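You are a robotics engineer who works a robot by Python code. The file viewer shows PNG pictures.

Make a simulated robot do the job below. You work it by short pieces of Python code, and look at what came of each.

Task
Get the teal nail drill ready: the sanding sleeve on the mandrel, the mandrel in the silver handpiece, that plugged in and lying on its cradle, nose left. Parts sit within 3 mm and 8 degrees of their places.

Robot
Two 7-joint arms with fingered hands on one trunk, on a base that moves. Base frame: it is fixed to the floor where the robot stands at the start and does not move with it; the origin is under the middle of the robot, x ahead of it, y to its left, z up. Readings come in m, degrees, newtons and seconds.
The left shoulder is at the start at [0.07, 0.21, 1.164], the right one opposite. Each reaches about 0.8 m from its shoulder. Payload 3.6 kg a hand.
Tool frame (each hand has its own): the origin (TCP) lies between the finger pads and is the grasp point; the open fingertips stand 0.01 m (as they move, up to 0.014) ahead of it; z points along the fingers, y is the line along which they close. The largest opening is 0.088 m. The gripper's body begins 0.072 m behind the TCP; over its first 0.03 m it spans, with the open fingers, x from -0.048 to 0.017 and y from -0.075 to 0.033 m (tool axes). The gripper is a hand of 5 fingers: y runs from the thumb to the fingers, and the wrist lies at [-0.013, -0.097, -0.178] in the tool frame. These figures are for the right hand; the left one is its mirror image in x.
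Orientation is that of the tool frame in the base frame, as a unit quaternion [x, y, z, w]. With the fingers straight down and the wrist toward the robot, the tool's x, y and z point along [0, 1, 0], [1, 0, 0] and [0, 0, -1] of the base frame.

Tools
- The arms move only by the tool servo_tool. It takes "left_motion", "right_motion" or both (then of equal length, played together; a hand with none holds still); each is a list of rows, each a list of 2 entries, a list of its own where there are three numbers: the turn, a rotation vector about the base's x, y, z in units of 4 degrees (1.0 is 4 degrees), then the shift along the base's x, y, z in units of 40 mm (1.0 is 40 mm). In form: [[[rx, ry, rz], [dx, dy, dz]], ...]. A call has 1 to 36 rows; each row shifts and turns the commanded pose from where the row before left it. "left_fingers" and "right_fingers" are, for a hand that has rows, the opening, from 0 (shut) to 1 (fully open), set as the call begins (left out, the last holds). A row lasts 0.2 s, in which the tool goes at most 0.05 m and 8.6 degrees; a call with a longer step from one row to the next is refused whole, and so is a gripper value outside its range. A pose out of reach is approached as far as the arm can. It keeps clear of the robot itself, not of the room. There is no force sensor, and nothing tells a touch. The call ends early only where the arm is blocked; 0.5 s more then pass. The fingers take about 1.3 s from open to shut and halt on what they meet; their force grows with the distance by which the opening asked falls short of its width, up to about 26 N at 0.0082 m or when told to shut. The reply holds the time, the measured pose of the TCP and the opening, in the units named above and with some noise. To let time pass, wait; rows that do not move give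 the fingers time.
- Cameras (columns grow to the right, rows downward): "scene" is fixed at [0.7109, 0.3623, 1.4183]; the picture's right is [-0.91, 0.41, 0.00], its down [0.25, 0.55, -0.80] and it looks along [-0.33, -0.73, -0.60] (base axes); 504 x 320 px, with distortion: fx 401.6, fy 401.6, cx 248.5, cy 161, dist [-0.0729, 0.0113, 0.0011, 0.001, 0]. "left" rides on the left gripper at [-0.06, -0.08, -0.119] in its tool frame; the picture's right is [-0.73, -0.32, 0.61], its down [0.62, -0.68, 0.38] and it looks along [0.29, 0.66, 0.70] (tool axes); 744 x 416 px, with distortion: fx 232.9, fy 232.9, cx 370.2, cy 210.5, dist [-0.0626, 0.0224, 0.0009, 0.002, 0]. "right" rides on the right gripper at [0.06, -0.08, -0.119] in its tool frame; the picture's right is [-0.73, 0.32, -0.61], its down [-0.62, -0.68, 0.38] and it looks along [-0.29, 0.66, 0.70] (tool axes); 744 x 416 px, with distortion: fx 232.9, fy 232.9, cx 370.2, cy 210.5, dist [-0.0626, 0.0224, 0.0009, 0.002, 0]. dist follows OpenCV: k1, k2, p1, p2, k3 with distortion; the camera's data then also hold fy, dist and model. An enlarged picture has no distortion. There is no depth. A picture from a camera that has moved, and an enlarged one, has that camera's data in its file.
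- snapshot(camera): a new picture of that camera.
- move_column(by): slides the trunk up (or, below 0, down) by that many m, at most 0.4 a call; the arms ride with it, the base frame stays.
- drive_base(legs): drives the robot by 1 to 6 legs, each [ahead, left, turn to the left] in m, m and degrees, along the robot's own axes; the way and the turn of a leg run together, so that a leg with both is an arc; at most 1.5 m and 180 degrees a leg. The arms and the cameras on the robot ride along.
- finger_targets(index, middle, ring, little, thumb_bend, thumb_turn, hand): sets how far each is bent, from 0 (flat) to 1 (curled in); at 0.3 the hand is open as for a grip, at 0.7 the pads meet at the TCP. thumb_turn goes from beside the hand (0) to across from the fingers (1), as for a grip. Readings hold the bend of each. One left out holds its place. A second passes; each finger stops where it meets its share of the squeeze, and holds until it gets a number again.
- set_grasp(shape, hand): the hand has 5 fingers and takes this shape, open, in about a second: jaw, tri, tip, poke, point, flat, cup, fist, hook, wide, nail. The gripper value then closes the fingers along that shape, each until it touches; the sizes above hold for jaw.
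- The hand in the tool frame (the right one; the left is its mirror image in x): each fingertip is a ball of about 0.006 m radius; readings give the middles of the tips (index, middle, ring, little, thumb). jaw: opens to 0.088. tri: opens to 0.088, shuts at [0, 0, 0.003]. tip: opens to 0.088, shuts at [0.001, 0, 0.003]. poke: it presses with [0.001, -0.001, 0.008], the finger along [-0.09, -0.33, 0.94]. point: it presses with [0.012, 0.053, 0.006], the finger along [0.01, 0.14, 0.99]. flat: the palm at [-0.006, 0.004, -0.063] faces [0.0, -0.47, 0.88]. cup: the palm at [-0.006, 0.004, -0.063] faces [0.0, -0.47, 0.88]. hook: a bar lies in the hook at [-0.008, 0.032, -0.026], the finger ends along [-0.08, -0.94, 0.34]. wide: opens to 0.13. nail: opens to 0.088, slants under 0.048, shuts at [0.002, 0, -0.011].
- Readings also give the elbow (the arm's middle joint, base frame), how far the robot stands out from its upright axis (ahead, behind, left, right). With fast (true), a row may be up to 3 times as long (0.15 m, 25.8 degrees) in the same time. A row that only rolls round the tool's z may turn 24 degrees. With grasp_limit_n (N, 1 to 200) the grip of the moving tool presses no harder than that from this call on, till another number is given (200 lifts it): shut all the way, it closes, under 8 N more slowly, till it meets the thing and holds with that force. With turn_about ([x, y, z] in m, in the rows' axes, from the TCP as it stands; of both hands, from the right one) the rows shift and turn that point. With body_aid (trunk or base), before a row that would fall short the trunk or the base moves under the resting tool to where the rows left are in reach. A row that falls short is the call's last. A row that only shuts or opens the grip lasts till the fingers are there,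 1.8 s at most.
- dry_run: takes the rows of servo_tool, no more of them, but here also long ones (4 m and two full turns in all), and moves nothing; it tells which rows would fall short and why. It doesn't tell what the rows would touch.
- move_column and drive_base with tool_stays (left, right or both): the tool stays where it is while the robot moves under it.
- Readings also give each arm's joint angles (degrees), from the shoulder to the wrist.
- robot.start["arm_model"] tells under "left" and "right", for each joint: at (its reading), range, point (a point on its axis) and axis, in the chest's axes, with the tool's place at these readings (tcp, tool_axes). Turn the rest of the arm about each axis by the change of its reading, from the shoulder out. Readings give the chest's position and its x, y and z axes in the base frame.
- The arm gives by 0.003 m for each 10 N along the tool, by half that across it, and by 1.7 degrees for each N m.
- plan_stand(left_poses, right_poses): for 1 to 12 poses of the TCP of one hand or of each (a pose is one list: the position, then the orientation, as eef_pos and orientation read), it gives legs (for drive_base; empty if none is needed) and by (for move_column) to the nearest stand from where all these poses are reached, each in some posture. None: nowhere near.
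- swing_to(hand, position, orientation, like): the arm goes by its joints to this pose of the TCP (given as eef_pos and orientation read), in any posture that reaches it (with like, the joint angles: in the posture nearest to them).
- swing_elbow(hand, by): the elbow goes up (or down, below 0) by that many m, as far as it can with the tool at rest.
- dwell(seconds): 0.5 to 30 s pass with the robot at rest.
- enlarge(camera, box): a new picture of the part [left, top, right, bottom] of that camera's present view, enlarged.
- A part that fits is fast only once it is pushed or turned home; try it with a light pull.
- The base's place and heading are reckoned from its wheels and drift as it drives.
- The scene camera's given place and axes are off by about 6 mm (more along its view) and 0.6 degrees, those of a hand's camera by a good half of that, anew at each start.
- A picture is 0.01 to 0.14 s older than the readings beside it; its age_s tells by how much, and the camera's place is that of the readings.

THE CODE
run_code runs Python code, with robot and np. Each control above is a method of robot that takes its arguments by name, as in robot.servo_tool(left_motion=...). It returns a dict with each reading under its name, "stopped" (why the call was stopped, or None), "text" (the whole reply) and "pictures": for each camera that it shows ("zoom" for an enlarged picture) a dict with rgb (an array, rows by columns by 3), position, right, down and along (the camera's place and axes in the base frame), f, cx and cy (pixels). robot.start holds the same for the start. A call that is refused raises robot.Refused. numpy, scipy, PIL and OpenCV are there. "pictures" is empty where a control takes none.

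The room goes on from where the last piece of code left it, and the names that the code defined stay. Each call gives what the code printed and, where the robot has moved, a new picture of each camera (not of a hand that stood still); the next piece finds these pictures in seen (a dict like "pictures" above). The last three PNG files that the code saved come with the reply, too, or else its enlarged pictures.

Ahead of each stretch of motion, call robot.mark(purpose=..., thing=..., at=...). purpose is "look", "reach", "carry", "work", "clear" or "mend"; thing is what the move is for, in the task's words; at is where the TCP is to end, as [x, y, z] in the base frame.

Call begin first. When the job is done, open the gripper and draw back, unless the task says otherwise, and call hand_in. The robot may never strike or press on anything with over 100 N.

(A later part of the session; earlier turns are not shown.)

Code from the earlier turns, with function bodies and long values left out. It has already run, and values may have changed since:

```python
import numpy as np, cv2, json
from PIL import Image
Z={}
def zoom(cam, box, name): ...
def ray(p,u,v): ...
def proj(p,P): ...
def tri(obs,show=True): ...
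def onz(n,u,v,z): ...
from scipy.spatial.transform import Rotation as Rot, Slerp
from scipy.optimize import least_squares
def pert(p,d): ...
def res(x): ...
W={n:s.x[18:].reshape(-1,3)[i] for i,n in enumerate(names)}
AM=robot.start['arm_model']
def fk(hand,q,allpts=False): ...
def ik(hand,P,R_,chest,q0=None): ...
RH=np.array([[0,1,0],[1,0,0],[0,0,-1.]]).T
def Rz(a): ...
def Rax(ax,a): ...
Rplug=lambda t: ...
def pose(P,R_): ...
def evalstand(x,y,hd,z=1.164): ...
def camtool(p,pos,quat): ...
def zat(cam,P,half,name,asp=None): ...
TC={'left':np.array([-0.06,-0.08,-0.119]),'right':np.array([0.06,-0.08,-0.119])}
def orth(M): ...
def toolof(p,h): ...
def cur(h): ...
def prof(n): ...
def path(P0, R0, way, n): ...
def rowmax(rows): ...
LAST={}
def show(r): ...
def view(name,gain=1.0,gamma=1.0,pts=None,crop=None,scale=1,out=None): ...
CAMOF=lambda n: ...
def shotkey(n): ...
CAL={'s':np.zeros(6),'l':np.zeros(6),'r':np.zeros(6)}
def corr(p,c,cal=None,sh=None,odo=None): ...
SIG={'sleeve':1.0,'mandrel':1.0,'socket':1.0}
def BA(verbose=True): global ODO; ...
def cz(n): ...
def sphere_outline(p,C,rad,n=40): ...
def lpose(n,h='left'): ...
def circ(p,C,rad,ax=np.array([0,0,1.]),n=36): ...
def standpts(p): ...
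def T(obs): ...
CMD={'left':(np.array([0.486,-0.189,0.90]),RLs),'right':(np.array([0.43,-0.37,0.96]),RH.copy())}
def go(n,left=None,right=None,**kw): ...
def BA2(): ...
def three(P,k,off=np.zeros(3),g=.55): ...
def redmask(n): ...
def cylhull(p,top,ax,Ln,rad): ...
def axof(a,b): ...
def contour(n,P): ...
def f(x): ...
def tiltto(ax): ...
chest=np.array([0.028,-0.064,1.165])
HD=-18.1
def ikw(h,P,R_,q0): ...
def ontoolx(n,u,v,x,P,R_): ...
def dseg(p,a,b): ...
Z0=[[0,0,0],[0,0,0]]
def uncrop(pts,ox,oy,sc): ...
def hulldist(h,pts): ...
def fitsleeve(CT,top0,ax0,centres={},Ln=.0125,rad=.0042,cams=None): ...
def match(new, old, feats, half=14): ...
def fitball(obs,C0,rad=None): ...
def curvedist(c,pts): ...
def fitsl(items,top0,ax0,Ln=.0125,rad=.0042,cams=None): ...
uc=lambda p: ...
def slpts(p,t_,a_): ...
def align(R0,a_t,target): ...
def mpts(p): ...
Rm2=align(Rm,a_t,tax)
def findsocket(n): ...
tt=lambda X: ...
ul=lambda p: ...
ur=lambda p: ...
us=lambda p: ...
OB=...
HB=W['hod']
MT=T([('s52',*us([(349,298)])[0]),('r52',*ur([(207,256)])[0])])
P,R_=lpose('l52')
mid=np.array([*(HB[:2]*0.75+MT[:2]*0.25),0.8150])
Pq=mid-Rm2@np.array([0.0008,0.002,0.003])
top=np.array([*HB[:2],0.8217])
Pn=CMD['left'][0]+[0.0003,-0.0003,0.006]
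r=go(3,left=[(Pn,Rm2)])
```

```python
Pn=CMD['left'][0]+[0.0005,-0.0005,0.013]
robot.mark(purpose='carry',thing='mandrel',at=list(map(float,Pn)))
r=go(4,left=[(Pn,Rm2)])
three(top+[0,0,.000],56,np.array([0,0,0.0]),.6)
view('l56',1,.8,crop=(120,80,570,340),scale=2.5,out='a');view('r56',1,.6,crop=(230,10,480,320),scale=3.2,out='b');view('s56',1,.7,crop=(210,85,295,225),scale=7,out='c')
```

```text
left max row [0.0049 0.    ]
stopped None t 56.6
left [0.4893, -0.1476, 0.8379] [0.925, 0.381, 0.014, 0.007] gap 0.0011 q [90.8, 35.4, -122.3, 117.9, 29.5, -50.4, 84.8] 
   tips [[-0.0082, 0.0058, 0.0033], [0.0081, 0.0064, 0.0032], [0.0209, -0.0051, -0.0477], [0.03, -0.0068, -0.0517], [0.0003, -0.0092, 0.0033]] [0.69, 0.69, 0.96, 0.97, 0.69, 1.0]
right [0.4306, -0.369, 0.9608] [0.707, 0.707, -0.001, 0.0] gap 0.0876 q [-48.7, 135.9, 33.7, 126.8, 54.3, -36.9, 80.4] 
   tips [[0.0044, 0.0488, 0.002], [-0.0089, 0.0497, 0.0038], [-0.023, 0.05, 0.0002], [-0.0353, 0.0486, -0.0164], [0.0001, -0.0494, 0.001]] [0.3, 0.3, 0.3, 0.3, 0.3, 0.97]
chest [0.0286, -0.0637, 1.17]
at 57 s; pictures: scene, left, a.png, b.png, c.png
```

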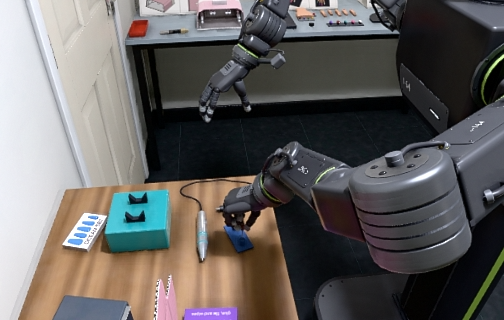

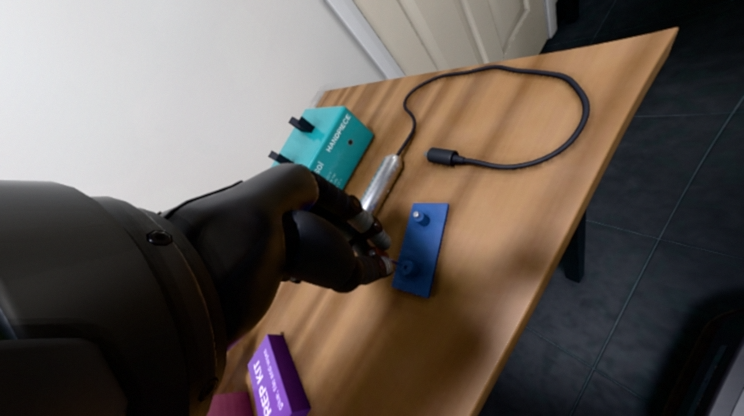

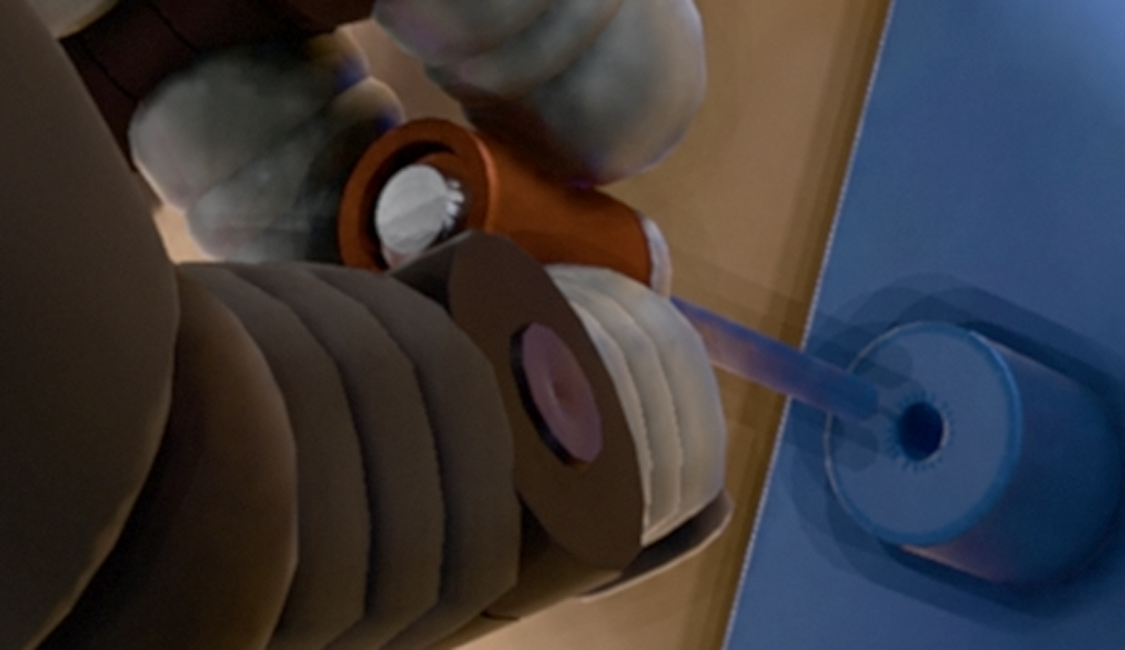

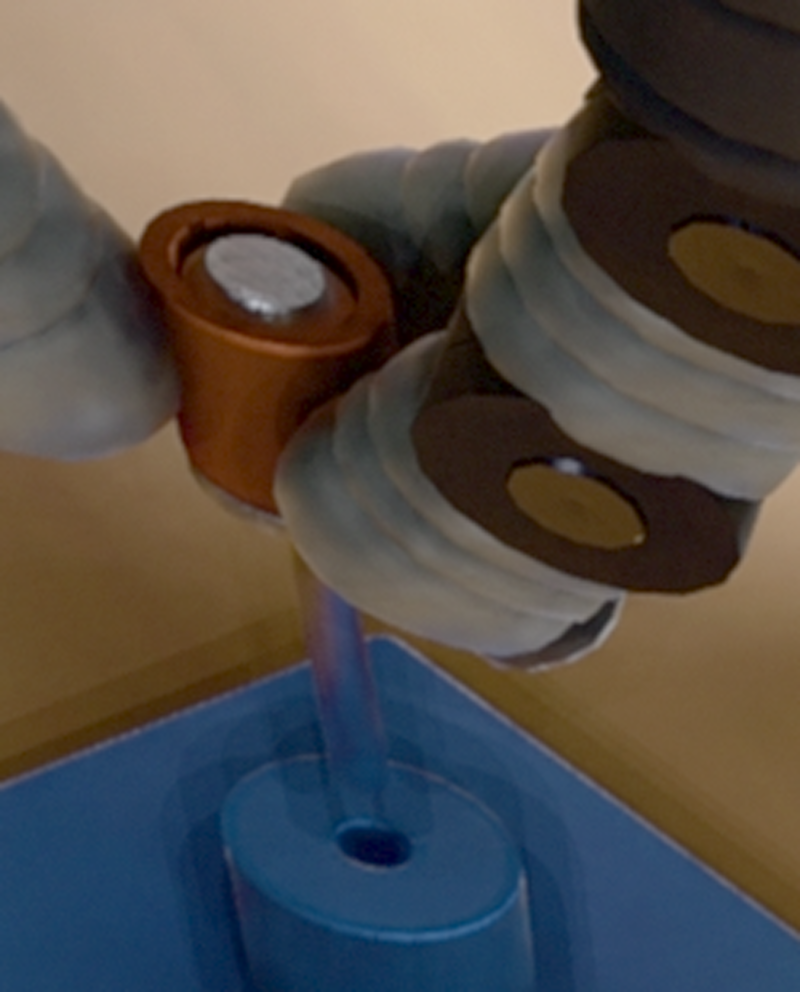

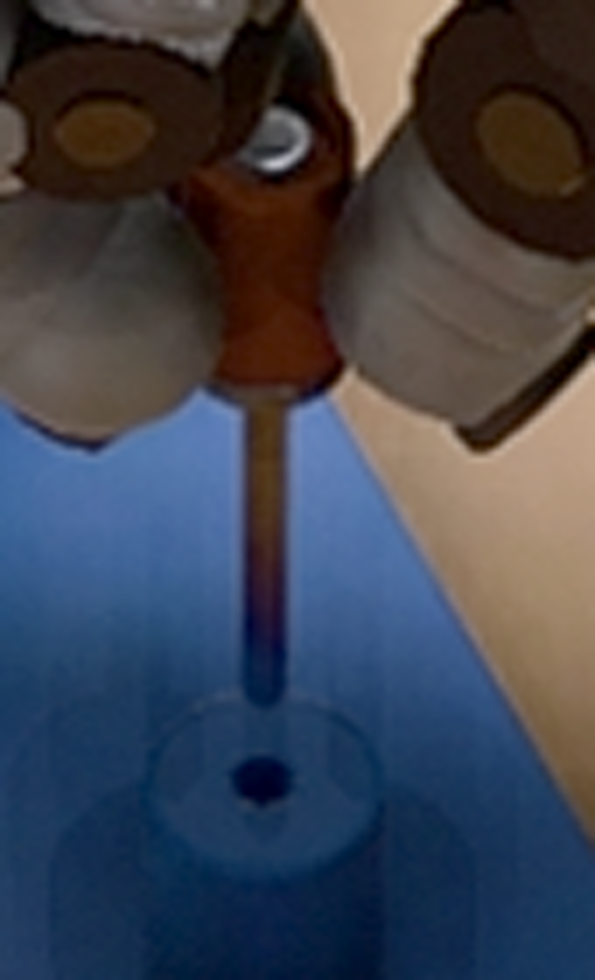

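```python
ul=lambda p:uncrop(p,120,80,2.5);ur=lambda p:uncrop(p,230,10,3.2);us=lambda p:uncrop(p,210,85,7)
OB+=[('s56','hod',*us([(262,781)])[0]),('r56','hod',*ur([(373,842)])[0]),('l56','hod',*ul([(920,432)])[0])]
zat('left',W['socket']+[-0.02,0,0.0],75,'l57');OB.append(findsocket('l57'))
BA(False)
tipw=T([('l56',*ul([(864,397)])[0]),('r56',*ur([(357,795)])[0]),('s56',*us([(264,690)])[0])])
topw=T([('l56',*ul([(410,209)])[0]),('r56',*ur([(264,273)])[0]),('s56',*us([(278,133)])[0])])
P,R_=lpose('l56');MTIP=R_.T@(tipw-P);MTOP=R_.T@(topw-P);print(P,CMD['left'][0],MTIP,MTOP,np.linalg.norm(tipw-topw),(topw-tipw)/np.linalg.norm(tipw-topw))
# rectified top view of the handpiece from the first left picture
def rect(n,O,ex,ey,w,h,sc):
    p=cz(n);gx,gy=np.meshgrid(np.arange(w),np.arange(h));X=O+gx[...,None]/sc*ex+gy[...,None]/sc*ey-p['position']
    u=p['cx']+p['f']*(X@p['right'])/(X@p['along']);v=p['cy']+p['f']*(X@p['down'])/(X@p['along'])
    return cv2.remap(Z[n]['rgb'],u.astype(np.float32),v.astype(np.float32),cv2.INTER_CUBIC)
nd=W['nose']-W['tail'];print(np.linalg.norm(nd),np.degrees(np.arctan2(nd[0],nd[1])),W['nose'],W['tail']);nd/=np.linalg.norm(nd)
ims=[]
for n in('l3','r3','s3'):
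    v=cz(n)['position']-(W['nose']+W['tail'])/2;side=np.cross(v,nd);side/=np.linalg.norm(side)
    im=rect(n,W['nose']+nd*.01-side*.02,-nd,side,1120,280,7000)
    for mm in range(0,141,10):cv2.line(im,(70+mm*7,0),(70+mm*7,14),(0,255,0),1);cv2.putText(im,str(mm),(62+mm*7,28),0,.45,(0,255,0))
    cv2.line(im,(0,140),(1119,140),(0,255,0),1);ims.append(im)
Image.fromarray(np.vstack(ims)).save('a.png')
```

```text
socket l57 [322.0829 235.9221] [322.7346 237.7343] 603
[ 0.4906 -0.1489  0.8008] res mm [np.float64(0.5), np.float64(0.6), np.float64(0.2)]
[ 0.4898 -0.1486  0.8401] res mm [np.float64(0.3), np.float64(0.3), np.float64(0.1)]
[ 0.4892 -0.1478  0.8369] [ 0.4895 -0.1477  0.8369] [-0.0005  0.0009  0.0361] [-0.      0.0011 -0.0032] 0.039338094750819716 [-0.0203  0.0076  0.9998]
0.13413804872217086 17.899192867104393 [ 0.5804 -0.1351  0.7906] [ 0.5392 -0.2627  0.7905]
at 57 s; pictures: l57.png, a.png
```

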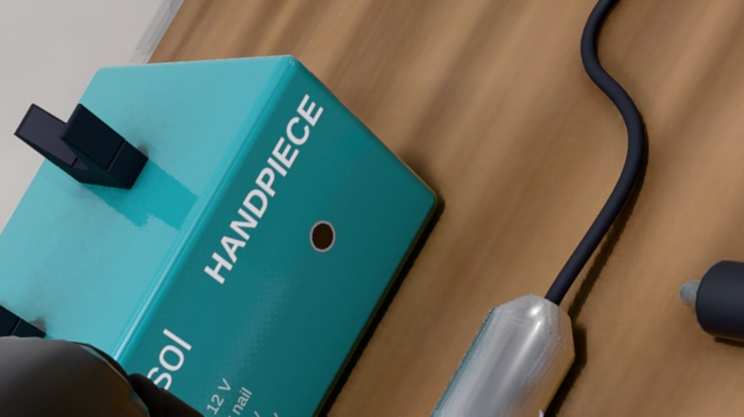

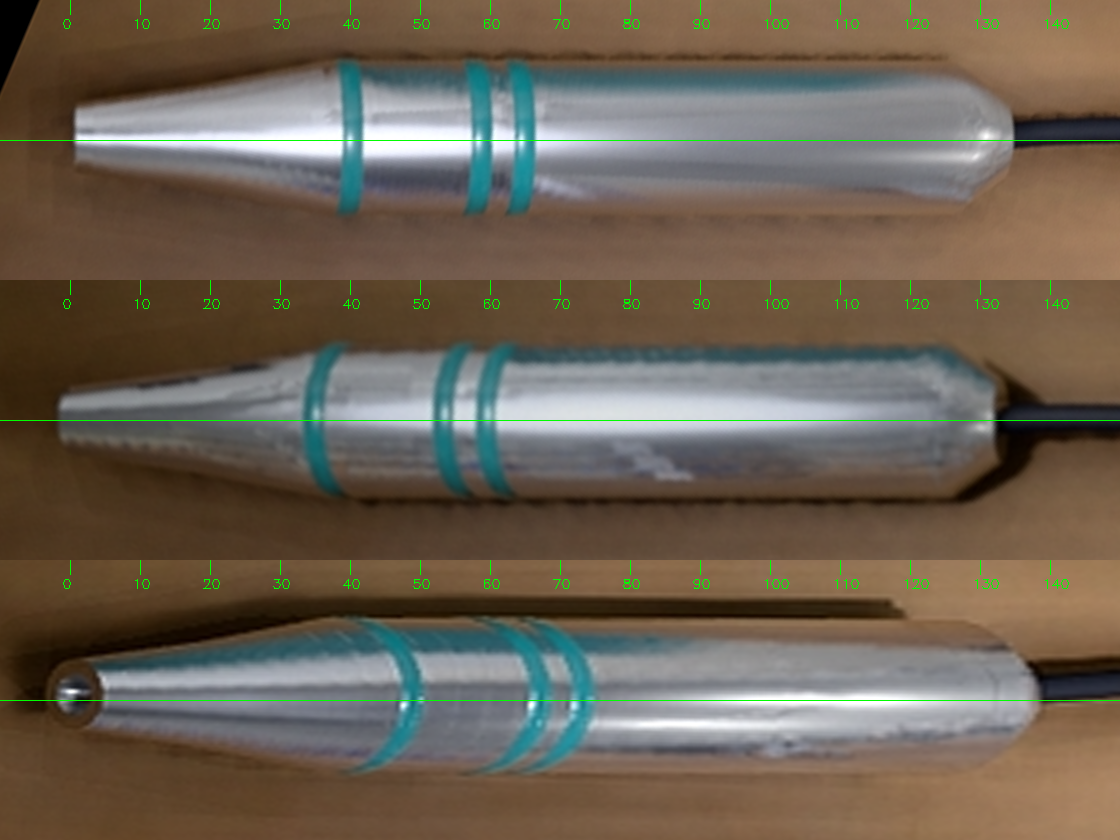

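```python
th=-17.9;e1=Rz(th)@[1,0,0];e2=Rz(th)@[0,1,0]
RRg=Rz(th)@RH;PRg=W['nose']-e2*0.075+[0,0,0.002]-e1*0.001
RRu=Rax(e1,90)@RRg;PRu=np.array([0.52,-0.25,0.915])
CMD['right']=(np.array([0.4304,-0.369,0.9604]),RH.copy())
def chain(h,legs):
    P,R_=CMD[h];rows=[]
    for n,way in legs:
        rows+=path(P,R_,way,n);P,R_=way[-1]
    return rows
rows=chain('right',[(8,[(PRg+[0,0,.05],RRg),(PRg,RRg)]),(8,[(PRu,RRu)]),(4,[(np.array([0.50,-0.41,0.915]),RRu)]),(8,[(np.array([0.67,-0.27,0.90]),RRg)])])
print(robot.dry_run(right_motion=rows)['text'])
print(robot.dry_run(left_motion=chain('left',[(5,[(np.array([0.50,-0.04,0.97]),Rm2)]),(6,[(np.array([0.52,-0.25,1.03]),Rm2)])]))['text'])
# own model: follow the path with least joint motion
def follow(h,q,legs,verbose=True):
    m=AM[h];lo,hi=np.array(m['range']).T;P,R_=CMD[h];q=np.array(q,float)
    for n,way in legs:
        for row in path(P,R_,way,n):
            P=P+np.array(row[1])*.04;R_=Rot.from_rotvec(np.radians(np.array(row[0])*4)).as_matrix()@R_
            Pl,Rl=Rz(-HD)@(P-chest),Rz(-HD)@R_;q0=q.copy()
            def f(x):
                p,r=fk(h,x);return np.r_[(p-Pl)*1000,Rot.from_matrix(r@Rl.T).as_rotvec()*200,(x-q0)*0.02]
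            s=least_squares(f,np.clip(q,lo+.01,hi-.01),bounds=(lo,hi));q=s.x
        print(np.round(q),round(np.linalg.norm(s.fun[:6]),2),'elbow',Rz(HD)@fk(h,q,True)[2][3]+chest)
follow('right',LAST['right_joint angles'],[(8,[(PRg+[0,0,.05],RRg),(PRg,RRg)]),(8,[(PRu,RRu)]),(4,[(np.array([0.50,-0.41,0.915]),RRu)]),(8,[(np.array([0.67,-0.27,0.90]),RRg)])])
print(LAST['right_elbow'])
```

```text
right hand would fall short: row 3, 4, 5, 6, 7, 8, 9, 10, 11, 12, 13, 14, 15, 16, 17, 18, 19, 20, 21, 22, 23, 24, 25, 26, 27, 28 (row 3: joint 1, 2 at its end (1 is at the shoulder); short by 0.027 m and 2.0 degrees; another posture of the arm reaches the last pose; with body_aid the robot looks for a place from which the rows are in reach)
right fingertips at the last pose, as now bent (base frame): [[0.716, -0.281, 0.898], [0.713, -0.294, 0.897], [0.709, -0.308, 0.9], [0.703, -0.319, 0.916], [0.621, -0.255, 0.899]]
every row is in reach
left fingertips at the last pose, as now bent (base frame): [[0.519, -0.26, 1.028], [0.531, -0.249, 1.027], [0.53, -0.232, 1.079], [0.535, -0.224, 1.083], [0.514, -0.244, 1.028]]
[-66. 147.  39. 117.  35. -32. 116.] 172.0 elbow [ 0.2208 -0.5058  1.2547]
[-66. 138.  43. 112.  15.  -5. 172.] 139.85 elbow [ 0.1848 -0.5358  1.245 ]
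[-66. 147.   3.  98.  96.  62.  99.] 57.0 elbow [ 0.2109 -0.5176  1.2449]
[-66. 147.  48. 102.  52. -31.  95.] 150.83 elbow [ 0.222  -0.5033  1.2583]
[0.145, -0.5338, 1.3064]
at 57 s; pictures: scene
```

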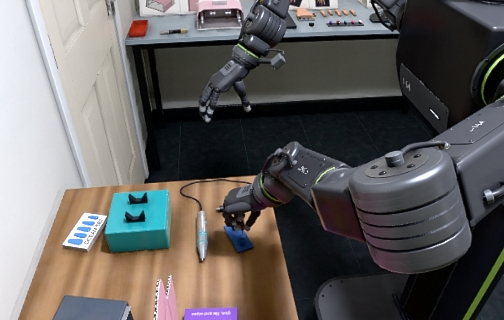

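```python
chest=np.array([0.0286,-0.0637,1.17])
Ppre=PRg+[-0.01,-0.03,0.10]
for q0 in([76,16,-108,87,37,-64,92],[55,20,-75,95,25,-65,65]):
    q,e,el=ikw('right',Ppre,RRg,q0);print('pre',np.round(q),e,Rz(HD)@el+chest)
qpre=q
save=CMD['right'];CMD['right']=(Ppre,RRg)
follow('right',qpre,[(8,[(PRg,RRg)]),(12,[(PRg+[0,-.005,.03],RRg),(PRu,RRu)]),(6,[(np.array([0.50,-0.41,0.915]),RRu)]),(12,[(np.array([0.67,-0.27,0.90]),RRg)]),(3,[(np.array([0.67,-0.27,0.865]),RRg)])])
CMD['right']=save
qa=np.array(LAST['right_joint angles'])
for t in np.linspace(0,1,9):
    p,R_,pts=fk('right',qa*(1-t)+qpre*t,True);print(round(t,2),Rz(HD)@p+chest,(Rz(HD)@R_)[:,2],'cam',Rz(HD)@(p+R_@TC['right'])+chest,'elbow',Rz(HD)@pts[3]+chest)
```

```text
pre [  96.   16. -116.   97.   52.  -64.   97.] 0.0010890013011621252 [ 0.295  -0.4348  1.1915]
pre [  96.   16. -116.   97.   52.  -64.   97.] 0.001088877874425895 [ 0.295  -0.4348  1.1915]
[  84.    7. -120.   83.   43.  -59.  102.] 0.0 elbow [ 0.3128 -0.3899  1.1229]
[ 35.  42. -64.  94.  22.  13. 118.] 0.0 elbow [ 0.1158 -0.5065  0.9777]
[ 45.  55. -74.  79.  18.  37. 135.] 0.0 elbow [ 0.0937 -0.5529  1.0376]
[ 102.   -5. -141.   56.   94.  -36.   71.] 0.0 elbow [ 0.3283 -0.3357  1.2132]
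[  98.   -6. -143.   53.   92.  -34.   72.] 0.0 elbow [ 0.3318 -0.3296  1.1879]
0.0 [ 0.4289 -0.3672  0.964 ] [ 0.0022 -0.0058 -1.    ] cam [ 0.3485 -0.3067  1.0824] elbow [ 0.1453 -0.5335  1.306 ]
0.12 [ 0.4055 -0.5182  0.9932] [ 0.094  -0.02   -0.9954] cam [ 0.3472 -0.4278  1.1054] elbow [ 0.0494 -0.5625  1.2984]
0.25 [ 0.3599 -0.5984  0.9748] [ 0.1755  0.0782 -0.9814] cam [ 0.3237 -0.509   1.0968] elbow [-0.0202 -0.5779  1.2458]
0.38 [ 0.3478 -0.6     0.9183] [ 0.2461  0.2526 -0.9358] cam [ 0.3205 -0.5337  1.0562] elbow [-0.0417 -0.5831  1.1684]
0.5 [ 0.3849 -0.5347  0.8646] [ 0.2593  0.4428 -0.8583] cam [ 0.3568 -0.4989  1.0132] elbow [-0.0089 -0.5795  1.0957]
0.62 [ 0.4442 -0.4289  0.8432] [ 0.1787  0.5728 -0.8   ] cam [ 0.4149 -0.4151  0.9952] elbow [ 0.0664 -0.5657  1.0545]
0.75 [ 0.4908 -0.3197  0.8501] [ 0.0394  0.5652 -0.824 ] cam [ 0.4612 -0.3066  1.0021] elbow [ 0.1595 -0.5385  1.06  ]
0.88 [ 0.5176 -0.2469  0.8659] [-0.0529  0.3697 -0.9277] cam [ 0.4803 -0.2082  1.0118] elbow [ 0.243  -0.4951  1.1108]
1.0 [ 0.5464 -0.2361  0.8926] [-0.  0. -1.] cam [ 0.4887 -0.1545  1.0116] elbow [ 0.295  -0.4348  1.1915]
at 57 s; pictures: none, as the robot has not moved
```

```python
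Ppark=np.array([0.50,-0.03,0.97])
robot.mark(purpose='carry',thing='mandrel',at=list(map(float,Ppark)))
r=go(9,left=[(CMD['left'][0]+[0.001,0.004,0.03],Rm2),(Ppark,Rm2)])
zat('left',Ppark+[0,0,-0.012],62,'l58');view('l58',1,.8)
```

```text
left max row [0.0352 0.    ]
stopped None t 58.9
left [0.5013, -0.0302, 0.9704] [0.924, 0.382, 0.015, 0.008] gap 0.0011 q [116.8, 65.2, -124.5, 134.7, 58.4, -49.0, 54.6] 
   tips [[-0.0066, 0.0062, 0.0031], [0.0081, 0.0064, 0.0032], [0.0209, -0.0051, -0.0477], [0.03, -0.0068, -0.0517], [0.0003, -0.0092, 0.0033]] [0.69, 0.69, 0.96, 0.97, 0.69, 1.0]
right [0.4295, -0.3691, 0.9613] [0.707, 0.707, -0.002, 0.001] gap 0.0876 q [-48.3, 136.0, 33.6, 126.7, 55.0, -36.8, 80.0] 
   tips [[0.0044, 0.0488, 0.002], [-0.0089, 0.0497, 0.0038], [-0.023, 0.05, 0.0002], [-0.0353, 0.0486, -0.0164], [0.0001, -0.0494, 0.001]] [0.3, 0.3, 0.3, 0.3, 0.3, 0.97]
chest [0.0281, -0.0621, 1.1675]
at 59 s; pictures: scene, left, l58.png, l58v.png
```

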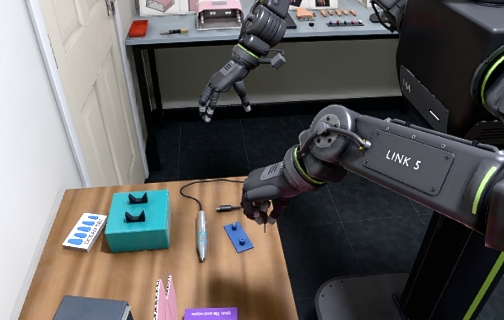

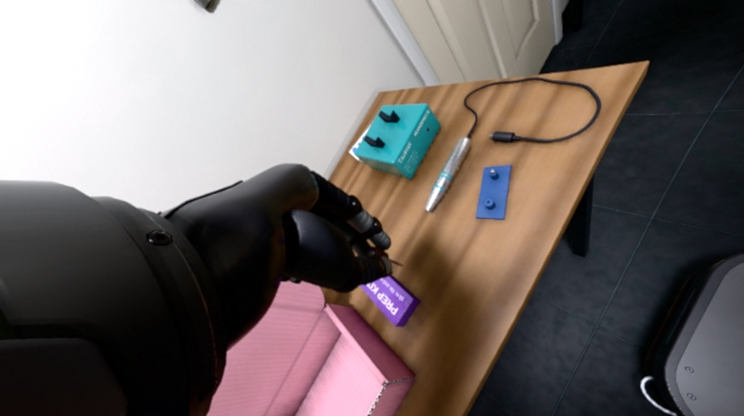

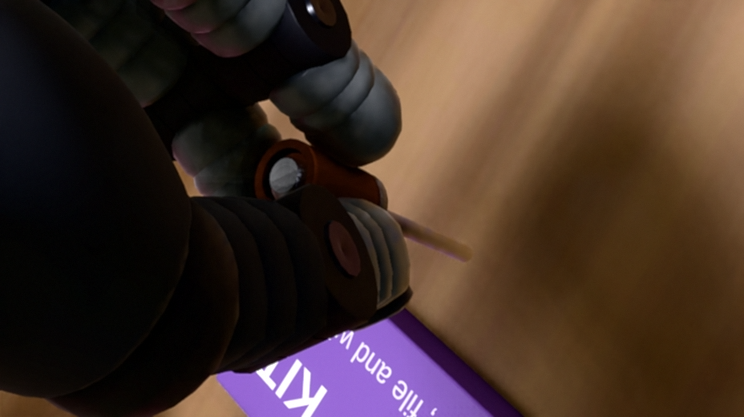

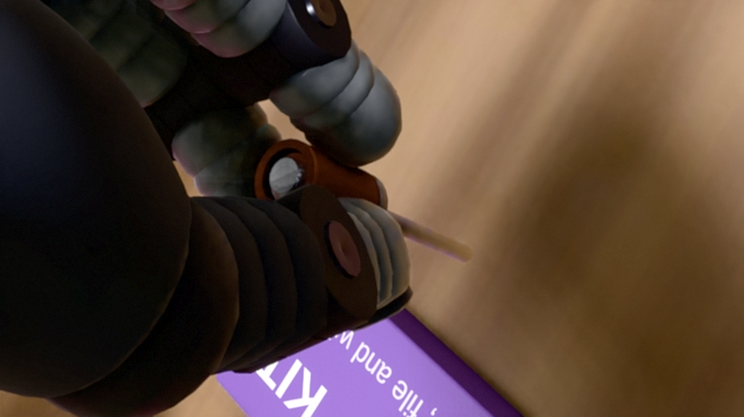

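```python
Ppre=PRg+[-0.005,-0.02,0.115]
robot.mark(purpose='reach',thing='silver handpiece',at=list(map(float,Ppre)))
r=robot.set_grasp(shape='tri',hand='right')
r=robot.swing_to(hand='right',position=list(map(float,Ppre)),orientation=list(map(float,Rot.from_matrix(RRg).as_quat())),like=[85,22,-102,97,45,-66,85]);show(r)
CMD['right']=(Ppre,RRg)
zat('right',PRg,130,'r59');view('r59',1,.8)
```

```text
stopped None t 64.4
left [0.4989, -0.0281, 0.9701] [0.924, 0.382, 0.015, 0.008] gap 0.0011 q [117.6, 65.1, -124.9, 134.9, 58.8, -49.1, 54.5] 
   tips [[-0.0066, 0.0062, 0.0031], [0.0081, 0.0064, 0.0032], [0.0209, -0.0051, -0.0477], [0.03, -0.0068, -0.0517], [0.0003, -0.0092, 0.0033]] [0.69, 0.69, 0.96, 0.97, 0.69, 1.0]
right [0.5507, -0.2259, 0.9066] [0.809, 0.588, 0.001, 0.0] gap 0.0863 q [93.5, 17.0, -108.6, 97.3, 51.8, -69.4, 92.9] 
   tips [[0.0071, 0.0493, 0.002], [-0.0068, 0.0498, 0.0027], [-0.021, -0.006, -0.0461], [-0.0311, -0.0065, -0.0526], [0.0001, -0.0494, 0.001]] [0.31, 0.3, 0.95, 0.96, 0.3, 0.97]
chest [0.0293, -0.0621, 1.1673]
at 64 s; pictures: scene, right, r59.png, r59v.png
```

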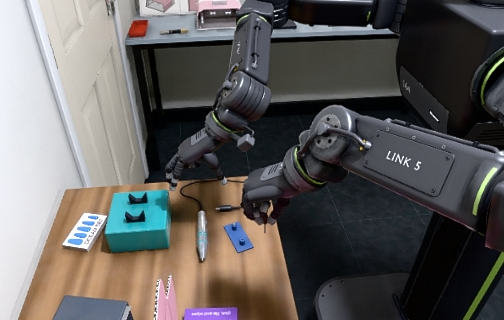

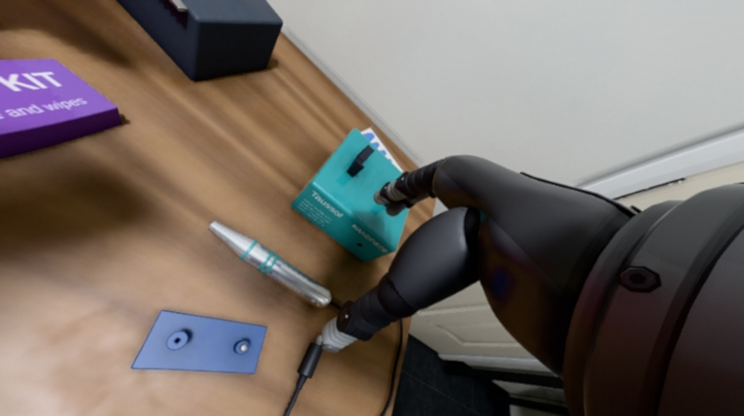

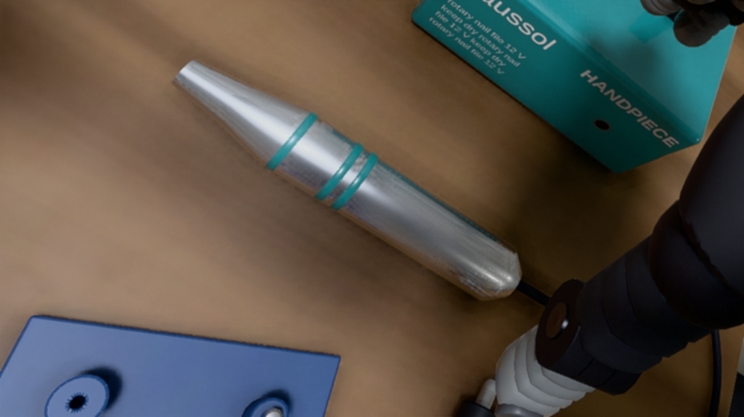

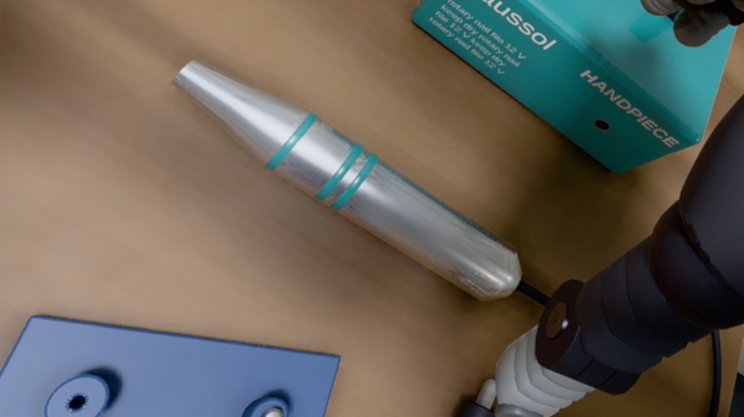

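```python
OB+=[('r59','nose',184,72),('r59','socket',601,125),('r59','hod',77,402)]
BA(False);print({k:np.r_[v[:3]*1000,np.degrees(v[3:])].round(2) for k,v in CAL.items()})
P,R_=lpose('r59','right');print(P,Ppre,W['nose'],W['tail'],[ (f,(proj(cz('r59'),W[f])-[u,v]).round(1)) for m,f,u,v in OB if m=='r59'])
CMD['right']=((P+np.array(LAST['right_eef_pos']))/2,RRg)
PRg=W['nose']-e2*0.075+[0,0,0.0022]-e1*0.0008
robot.mark(purpose='reach',thing='silver handpiece',at=list(map(float,PRg)))
r=go(8,right=[(PRg+[0,0,0.045],RRg),(PRg,RRg)],right_fingers=0.45)
zat('right',PRg,100,'r60');view('r60',1,.8);zat('scene',PRg,50,'s60');view('s60',1,.7);zat('left',PRg,62,'l60');view('l60',1,.7)
```

```text
{'s': array([-2.85,  3.06,  2.02,  0.32, -0.2 ,  0.14]), 'l': array([-1.16, -1.93, -3.05, -0.04, -0.04,  0.17]), 'r': array([-0.46,  2.65,  5.94,  0.17, -0.35,  0.29])}
[ 0.5511 -0.2253  0.9077] [ 0.5514 -0.2261  0.9076] [ 0.5802 -0.1353  0.7906] [ 0.5391 -0.2627  0.7905] [('nose', array([-3.2, -1.5])), ('socket', array([0.1, 0.6])), ('hod', array([ 0.2, -0.2]))]
right max row [0.0245 0.    ]
stopped None t 66.6
left [0.4989, -0.0281, 0.9701] [0.924, 0.382, 0.015, 0.008] gap 0.0011 q [117.7, 65.1, -124.8, 134.9, 59.1, -49.2, 54.4] 
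   tips [[-0.0066, 0.0062, 0.0031], [0.0081, 0.0064, 0.0032], [0.0209, -0.0051, -0.0477], [0.03, -0.0068, -0.0517], [0.0003, -0.0092, 0.0033]] [0.69, 0.69, 0.96, 0.97, 0.69, 1.0]
right [0.5574, -0.2058, 0.7941] [0.809, 0.588, 0.001, -0.001] gap 0.04 q [80.4, 9.6, -113.6, 84.4, 40.4, -62.9, 97.8] 
   tips [[0.0074, 0.026, 0.0032], [-0.0066, 0.0254, 0.0031], [-0.0214, -0.0063, -0.0476], [-0.0311, -0.0065, -0.0526], [-0.0007, -0.0251, 0.0021]] [0.52, 0.53, 0.95, 0.96, 0.51, 1.0]
chest [0.0289, -0.0624, 1.165]
at 67 s; pictures: scene, right, s60v.png, l60.png, l60v.png
```

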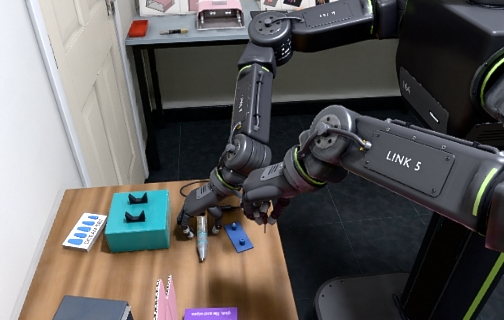

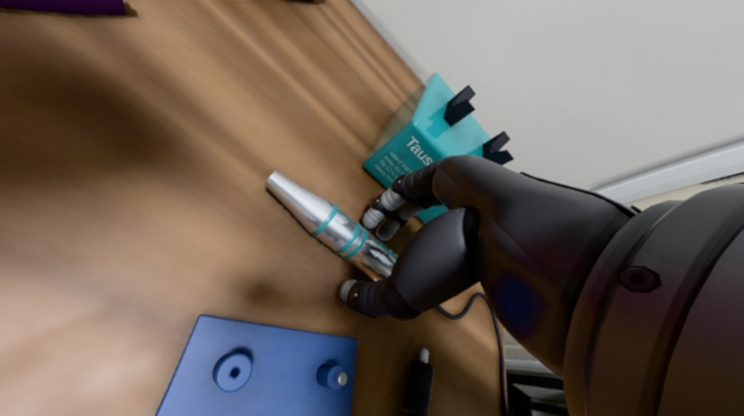

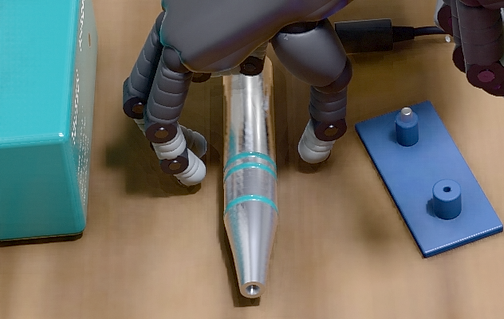

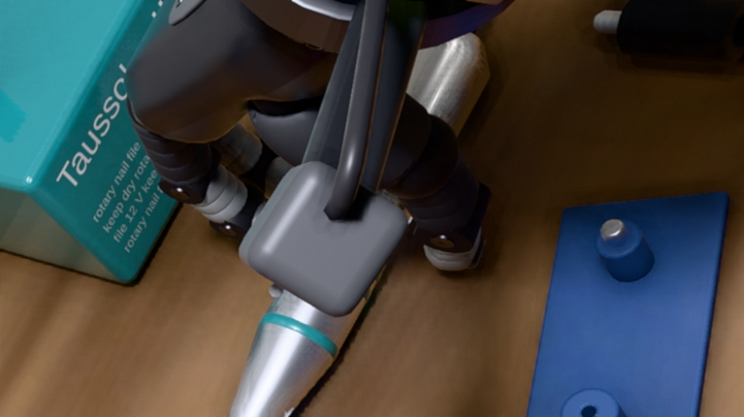

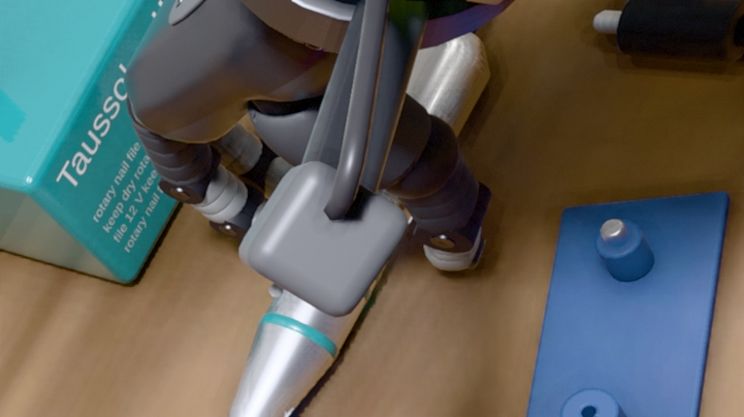

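```python
zat('right',PRg+e2*0.035,100,'r61');view('r61',1,.8);view('s60',1,.6,crop=(140,100,360,310),scale=4,out='b')
```

```text
at 67 s; pictures: r61.png, r61v.png, b.png
```

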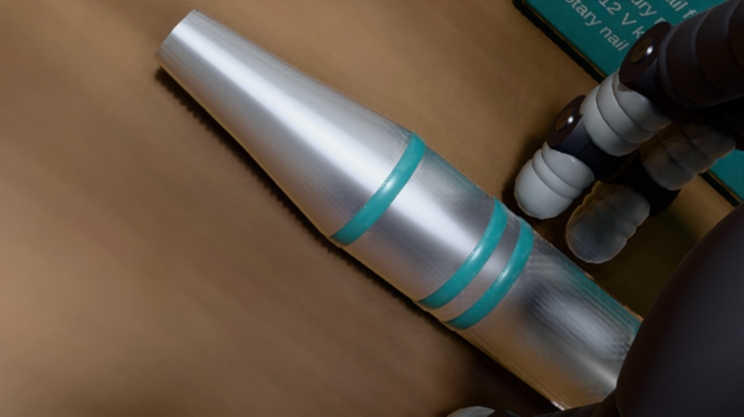

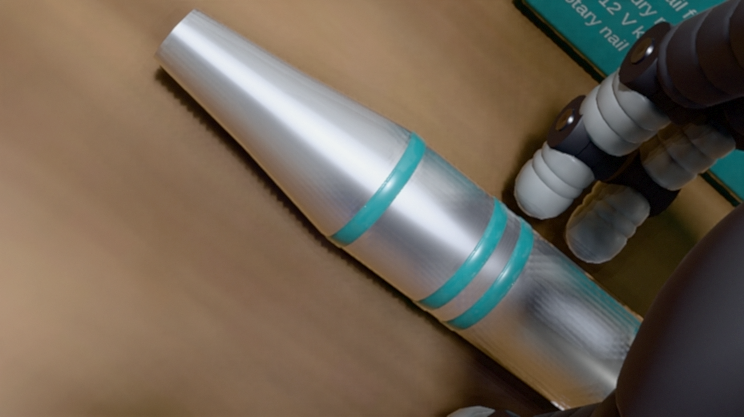

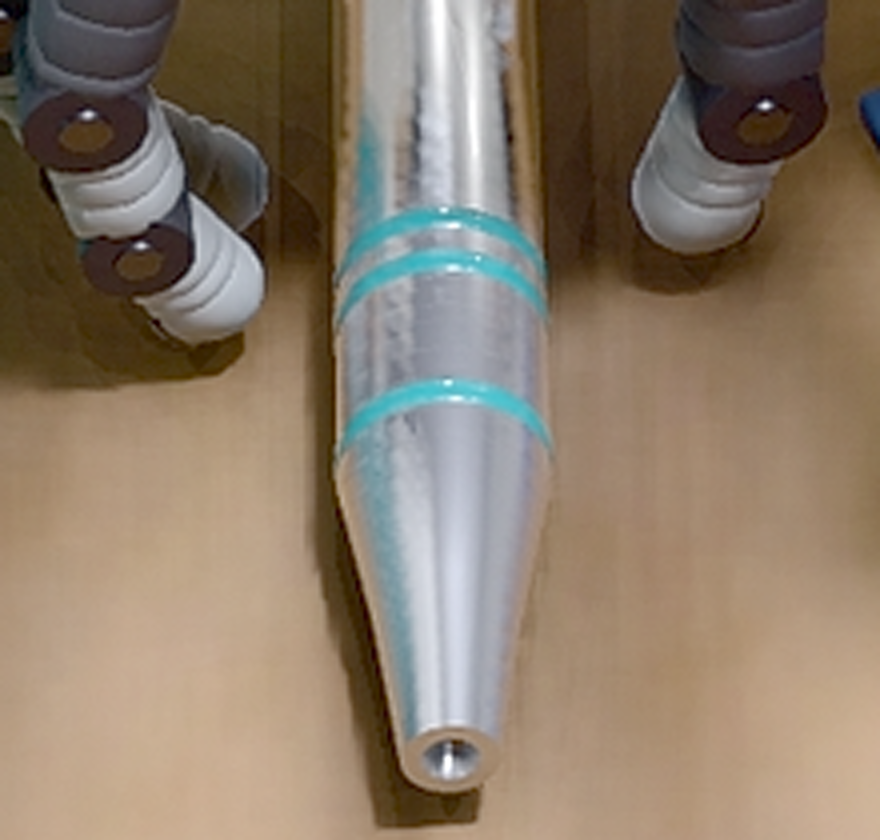

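```python
us=lambda p:uncrop(p,140,100,4)
zat('right',W['hod'],80,'r62')
OB+=[('r61','nose',175,34),('s60','nose',*us([(450,758)])[0])]
view('r62',1,.8)
BA(False)
P,R_=lpose('r61','right');print(P,W['nose'])
print('index',T([('r61',542,190),('s60',*us([(212,290)])[0])]),'middle',T([('r61',595,234),('s60',*us([(217,180)])[0])]))
print('readings',P+R_@np.array(LAST['right_fingertips'][0]),P+R_@np.array(LAST['right_fingertips'][1]))
```

```text
[ 0.5574 -0.2047  0.7934] [ 0.5805 -0.1354  0.7905]
[ 0.5833 -0.2066  0.789 ] res mm [np.float64(0.1), np.float64(0.1)]
[ 0.5783 -0.2199  0.7902] res mm [np.float64(0.2), np.float64(0.2)]
index [ 0.5833 -0.2066  0.789 ] middle [ 0.5783 -0.2199  0.7902]
readings [ 0.5844 -0.2058  0.7902] [ 0.5795 -0.2189  0.7903]
at 67 s; pictures: r62.png, r62v.png
```

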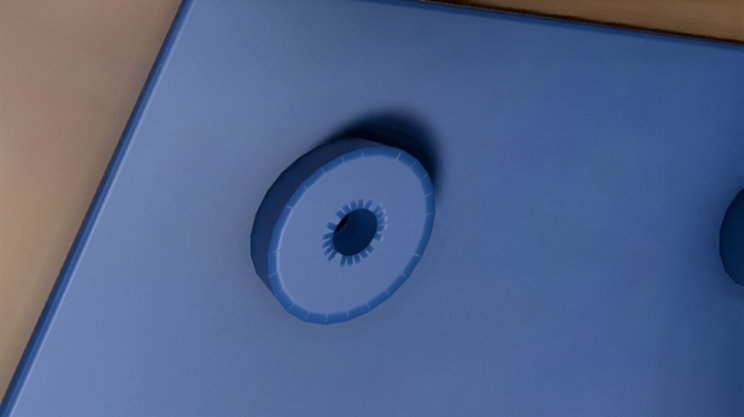

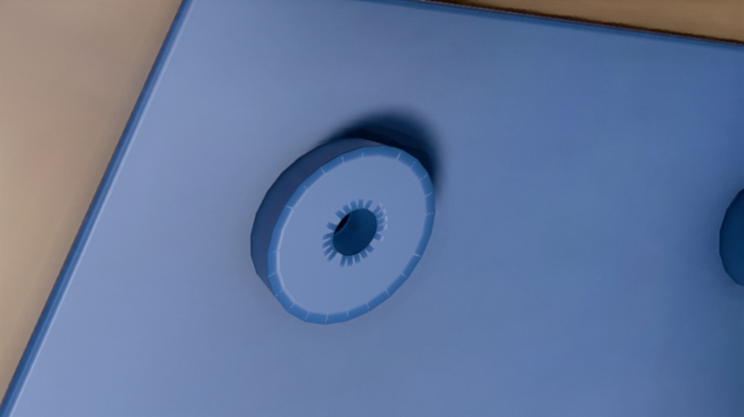

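```python
OB+=[('r62','hod',355,232)]
Pn=PRg+e1*0.001+[0,0,-0.001]
robot.mark(purpose='reach',thing='silver handpiece',at=list(map(float,Pn)))
r=robot.servo_tool(right_motion=[[[0,0,0],list(map(float,(Pn-PRg)/.04))],Z0,Z0,Z0,Z0],right_fingers=0.0,grasp_limit_n=16);show(r);CMD['right']=(Pn,RRg)
zat('right',PRg+e2*0.03,110,'r63');view('r63',1,.8);zat('scene',PRg,50,'s63');view('s63',1,.6,crop=(140,100,360,310),scale=4,out='b')
```

```text
stopped None t 68.2
left [0.4988, -0.028, 0.9702] [0.924, 0.382, 0.015, 0.008] gap 0.0011 q [117.7, 65.1, -124.8, 134.9, 59.1, -49.2, 54.4] 
   tips [[-0.0066, 0.0062, 0.0031], [0.0081, 0.0064, 0.0032], [0.0209, -0.0051, -0.0477], [0.03, -0.0068, -0.0517], [0.0003, -0.0092, 0.0033]] [0.69, 0.69, 0.96, 0.97, 0.69, 1.0]
right [0.5575, -0.206, 0.7913] [0.809, 0.588, 0.001, 0.0] gap 0.0193 q [80.2, 9.6, -113.6, 84.2, 40.3, -62.7, 97.7] 
   tips [[0.0085, 0.0146, 0.0027], [-0.0086, 0.0146, 0.0014], [-0.0209, -0.0059, -0.0501], [-0.0298, -0.0076, -0.0542], [-0.0001, -0.0154, 0.0018]] [0.63, 0.63, 0.97, 0.98, 0.61, 1.0]
chest [0.0288, -0.0624, 1.165]
at 68 s; pictures: scene, right, r63v.png, s63.png, b.png
```

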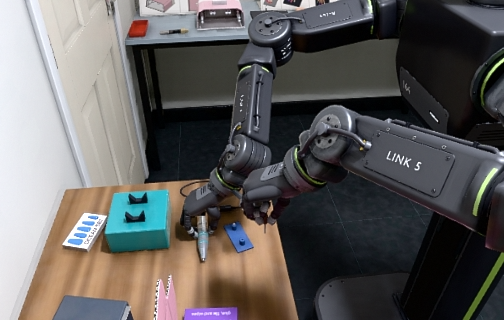

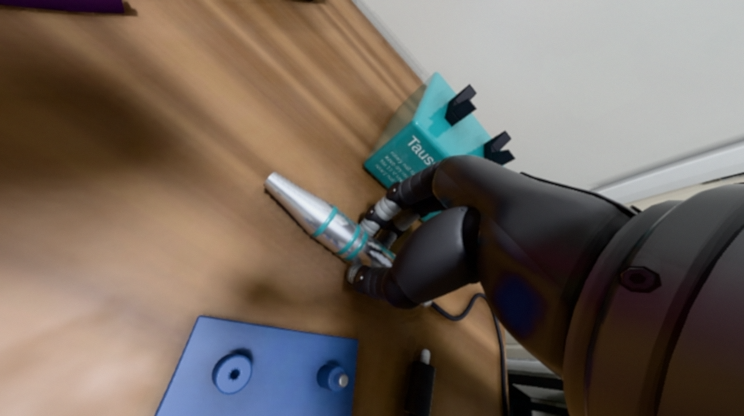

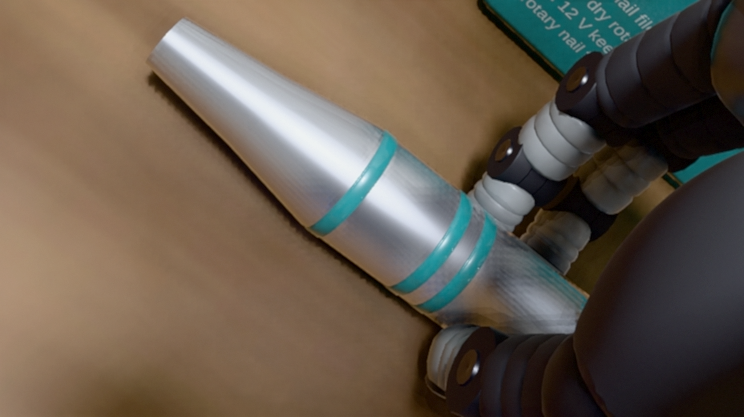

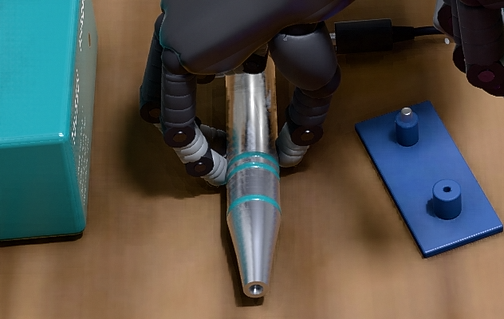

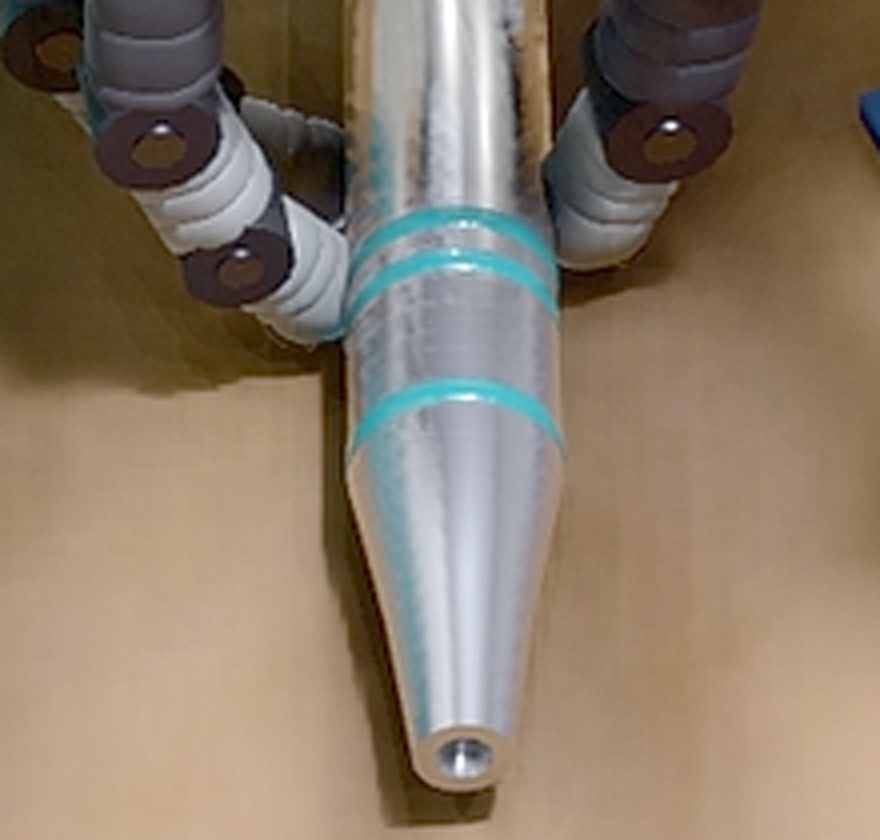

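```python
Pn=CMD['right'][0]+[0,-0.003,0.03]
robot.mark(purpose='carry',thing='silver handpiece',at=list(map(float,Pn)))
r=go(4,right=[(Pn,RRg)])
zat('right',Pn+e2*0.03,110,'r64');view('r64',1,.8);zat('scene',Pn,90,'s64');view('s64',1,.6)
```

```text
right max row [0.0113 0.    ]
stopped None t 69.5
left [0.499, -0.0281, 0.9701] [0.924, 0.382, 0.015, 0.008] gap 0.0011 q [117.9, 65.2, -124.7, 134.9, 59.3, -49.2, 54.3] 
   tips [[-0.0066, 0.0062, 0.0031], [0.0081, 0.0064, 0.0032], [0.0209, -0.0051, -0.0477], [0.03, -0.0068, -0.0517], [0.0003, -0.0092, 0.0033]] [0.69, 0.69, 0.96, 0.97, 0.69, 1.0]
right [0.5576, -0.2096, 0.8235] [0.809, 0.588, 0.001, 0.0] gap 0.0176 q [84.4, 11.2, -112.9, 88.2, 43.6, -64.5, 97.1] 
   tips [[0.007, 0.0135, 0.0028], [-0.0076, 0.0141, 0.0035], [-0.0212, -0.004, -0.0537], [-0.0311, -0.0042, -0.059], [-0.0001, -0.0154, 0.0018]] [0.64, 0.64, 1.0, 1.0, 0.61, 1.0]
chest [0.0288, -0.0619, 1.1635]
at 69 s; pictures: scene, right, r64v.png, s64.png, s64v.png
```

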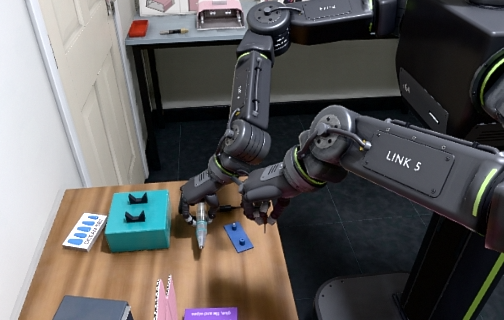

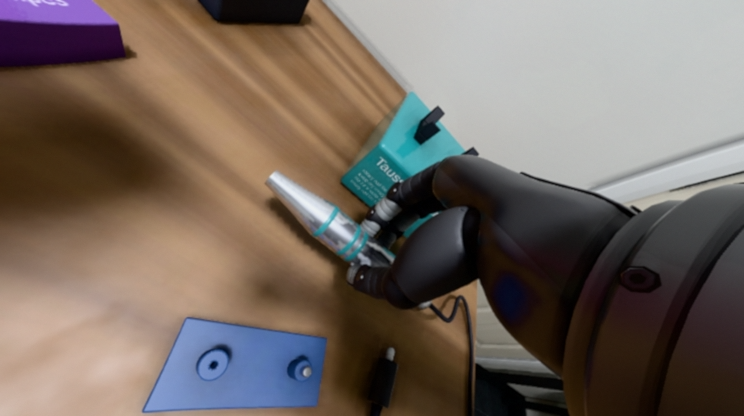

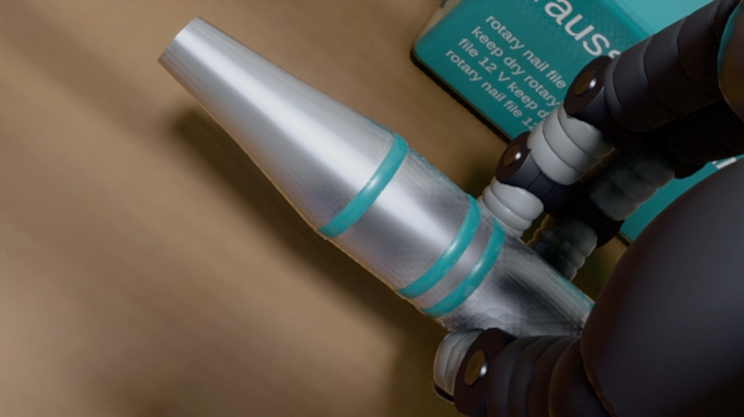

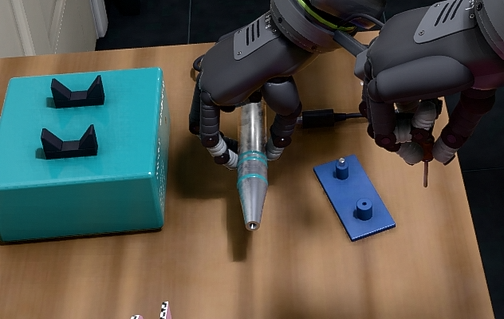

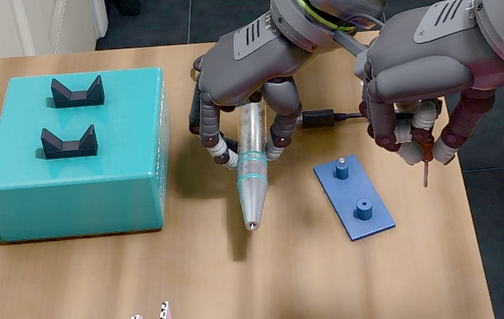

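```python
PRu=np.array([0.52,-0.25,0.915]);RRu=Rax(e1,90)@RRg
PLi=PRu+[0,0,0.075+0.02]-Rm2@MTIP
CMD['left']=(np.array([0.4992,-0.0283,0.9701]),Rm2)
lw=[(np.array([0.505,-0.10,1.035]),Rm2),(PLi,Rm2)];rw=[(CMD['right'][0]*.6+PRu*.4+[0,0,.008],Rax(e1,35)@RRg),(PRu,RRu)]
print(robot.dry_run(left_motion=path(*CMD['left'],lw,19),right_motion=path(*CMD['right'],rw,19))['text'])
print(rowmax(path(*CMD['right'],rw,19)))
```

```text
every row is in reach
left fingertips at the last pose, as now bent (base frame): [[0.519, -0.26, 1.044], [0.53, -0.249, 1.043], [0.529, -0.232, 1.095], [0.534, -0.224, 1.099], [0.513, -0.244, 1.044]]
right fingertips at the last pose, as now bent (base frame): [[0.535, -0.252, 0.922], [0.535, -0.252, 0.907], [0.5, -0.301, 0.894], [0.499, -0.305, 0.884], [0.507, -0.244, 0.915]]
(np.float64(0.009995664315735992), np.float64(8.27541610845297))
at 69 s; pictures: scene
```

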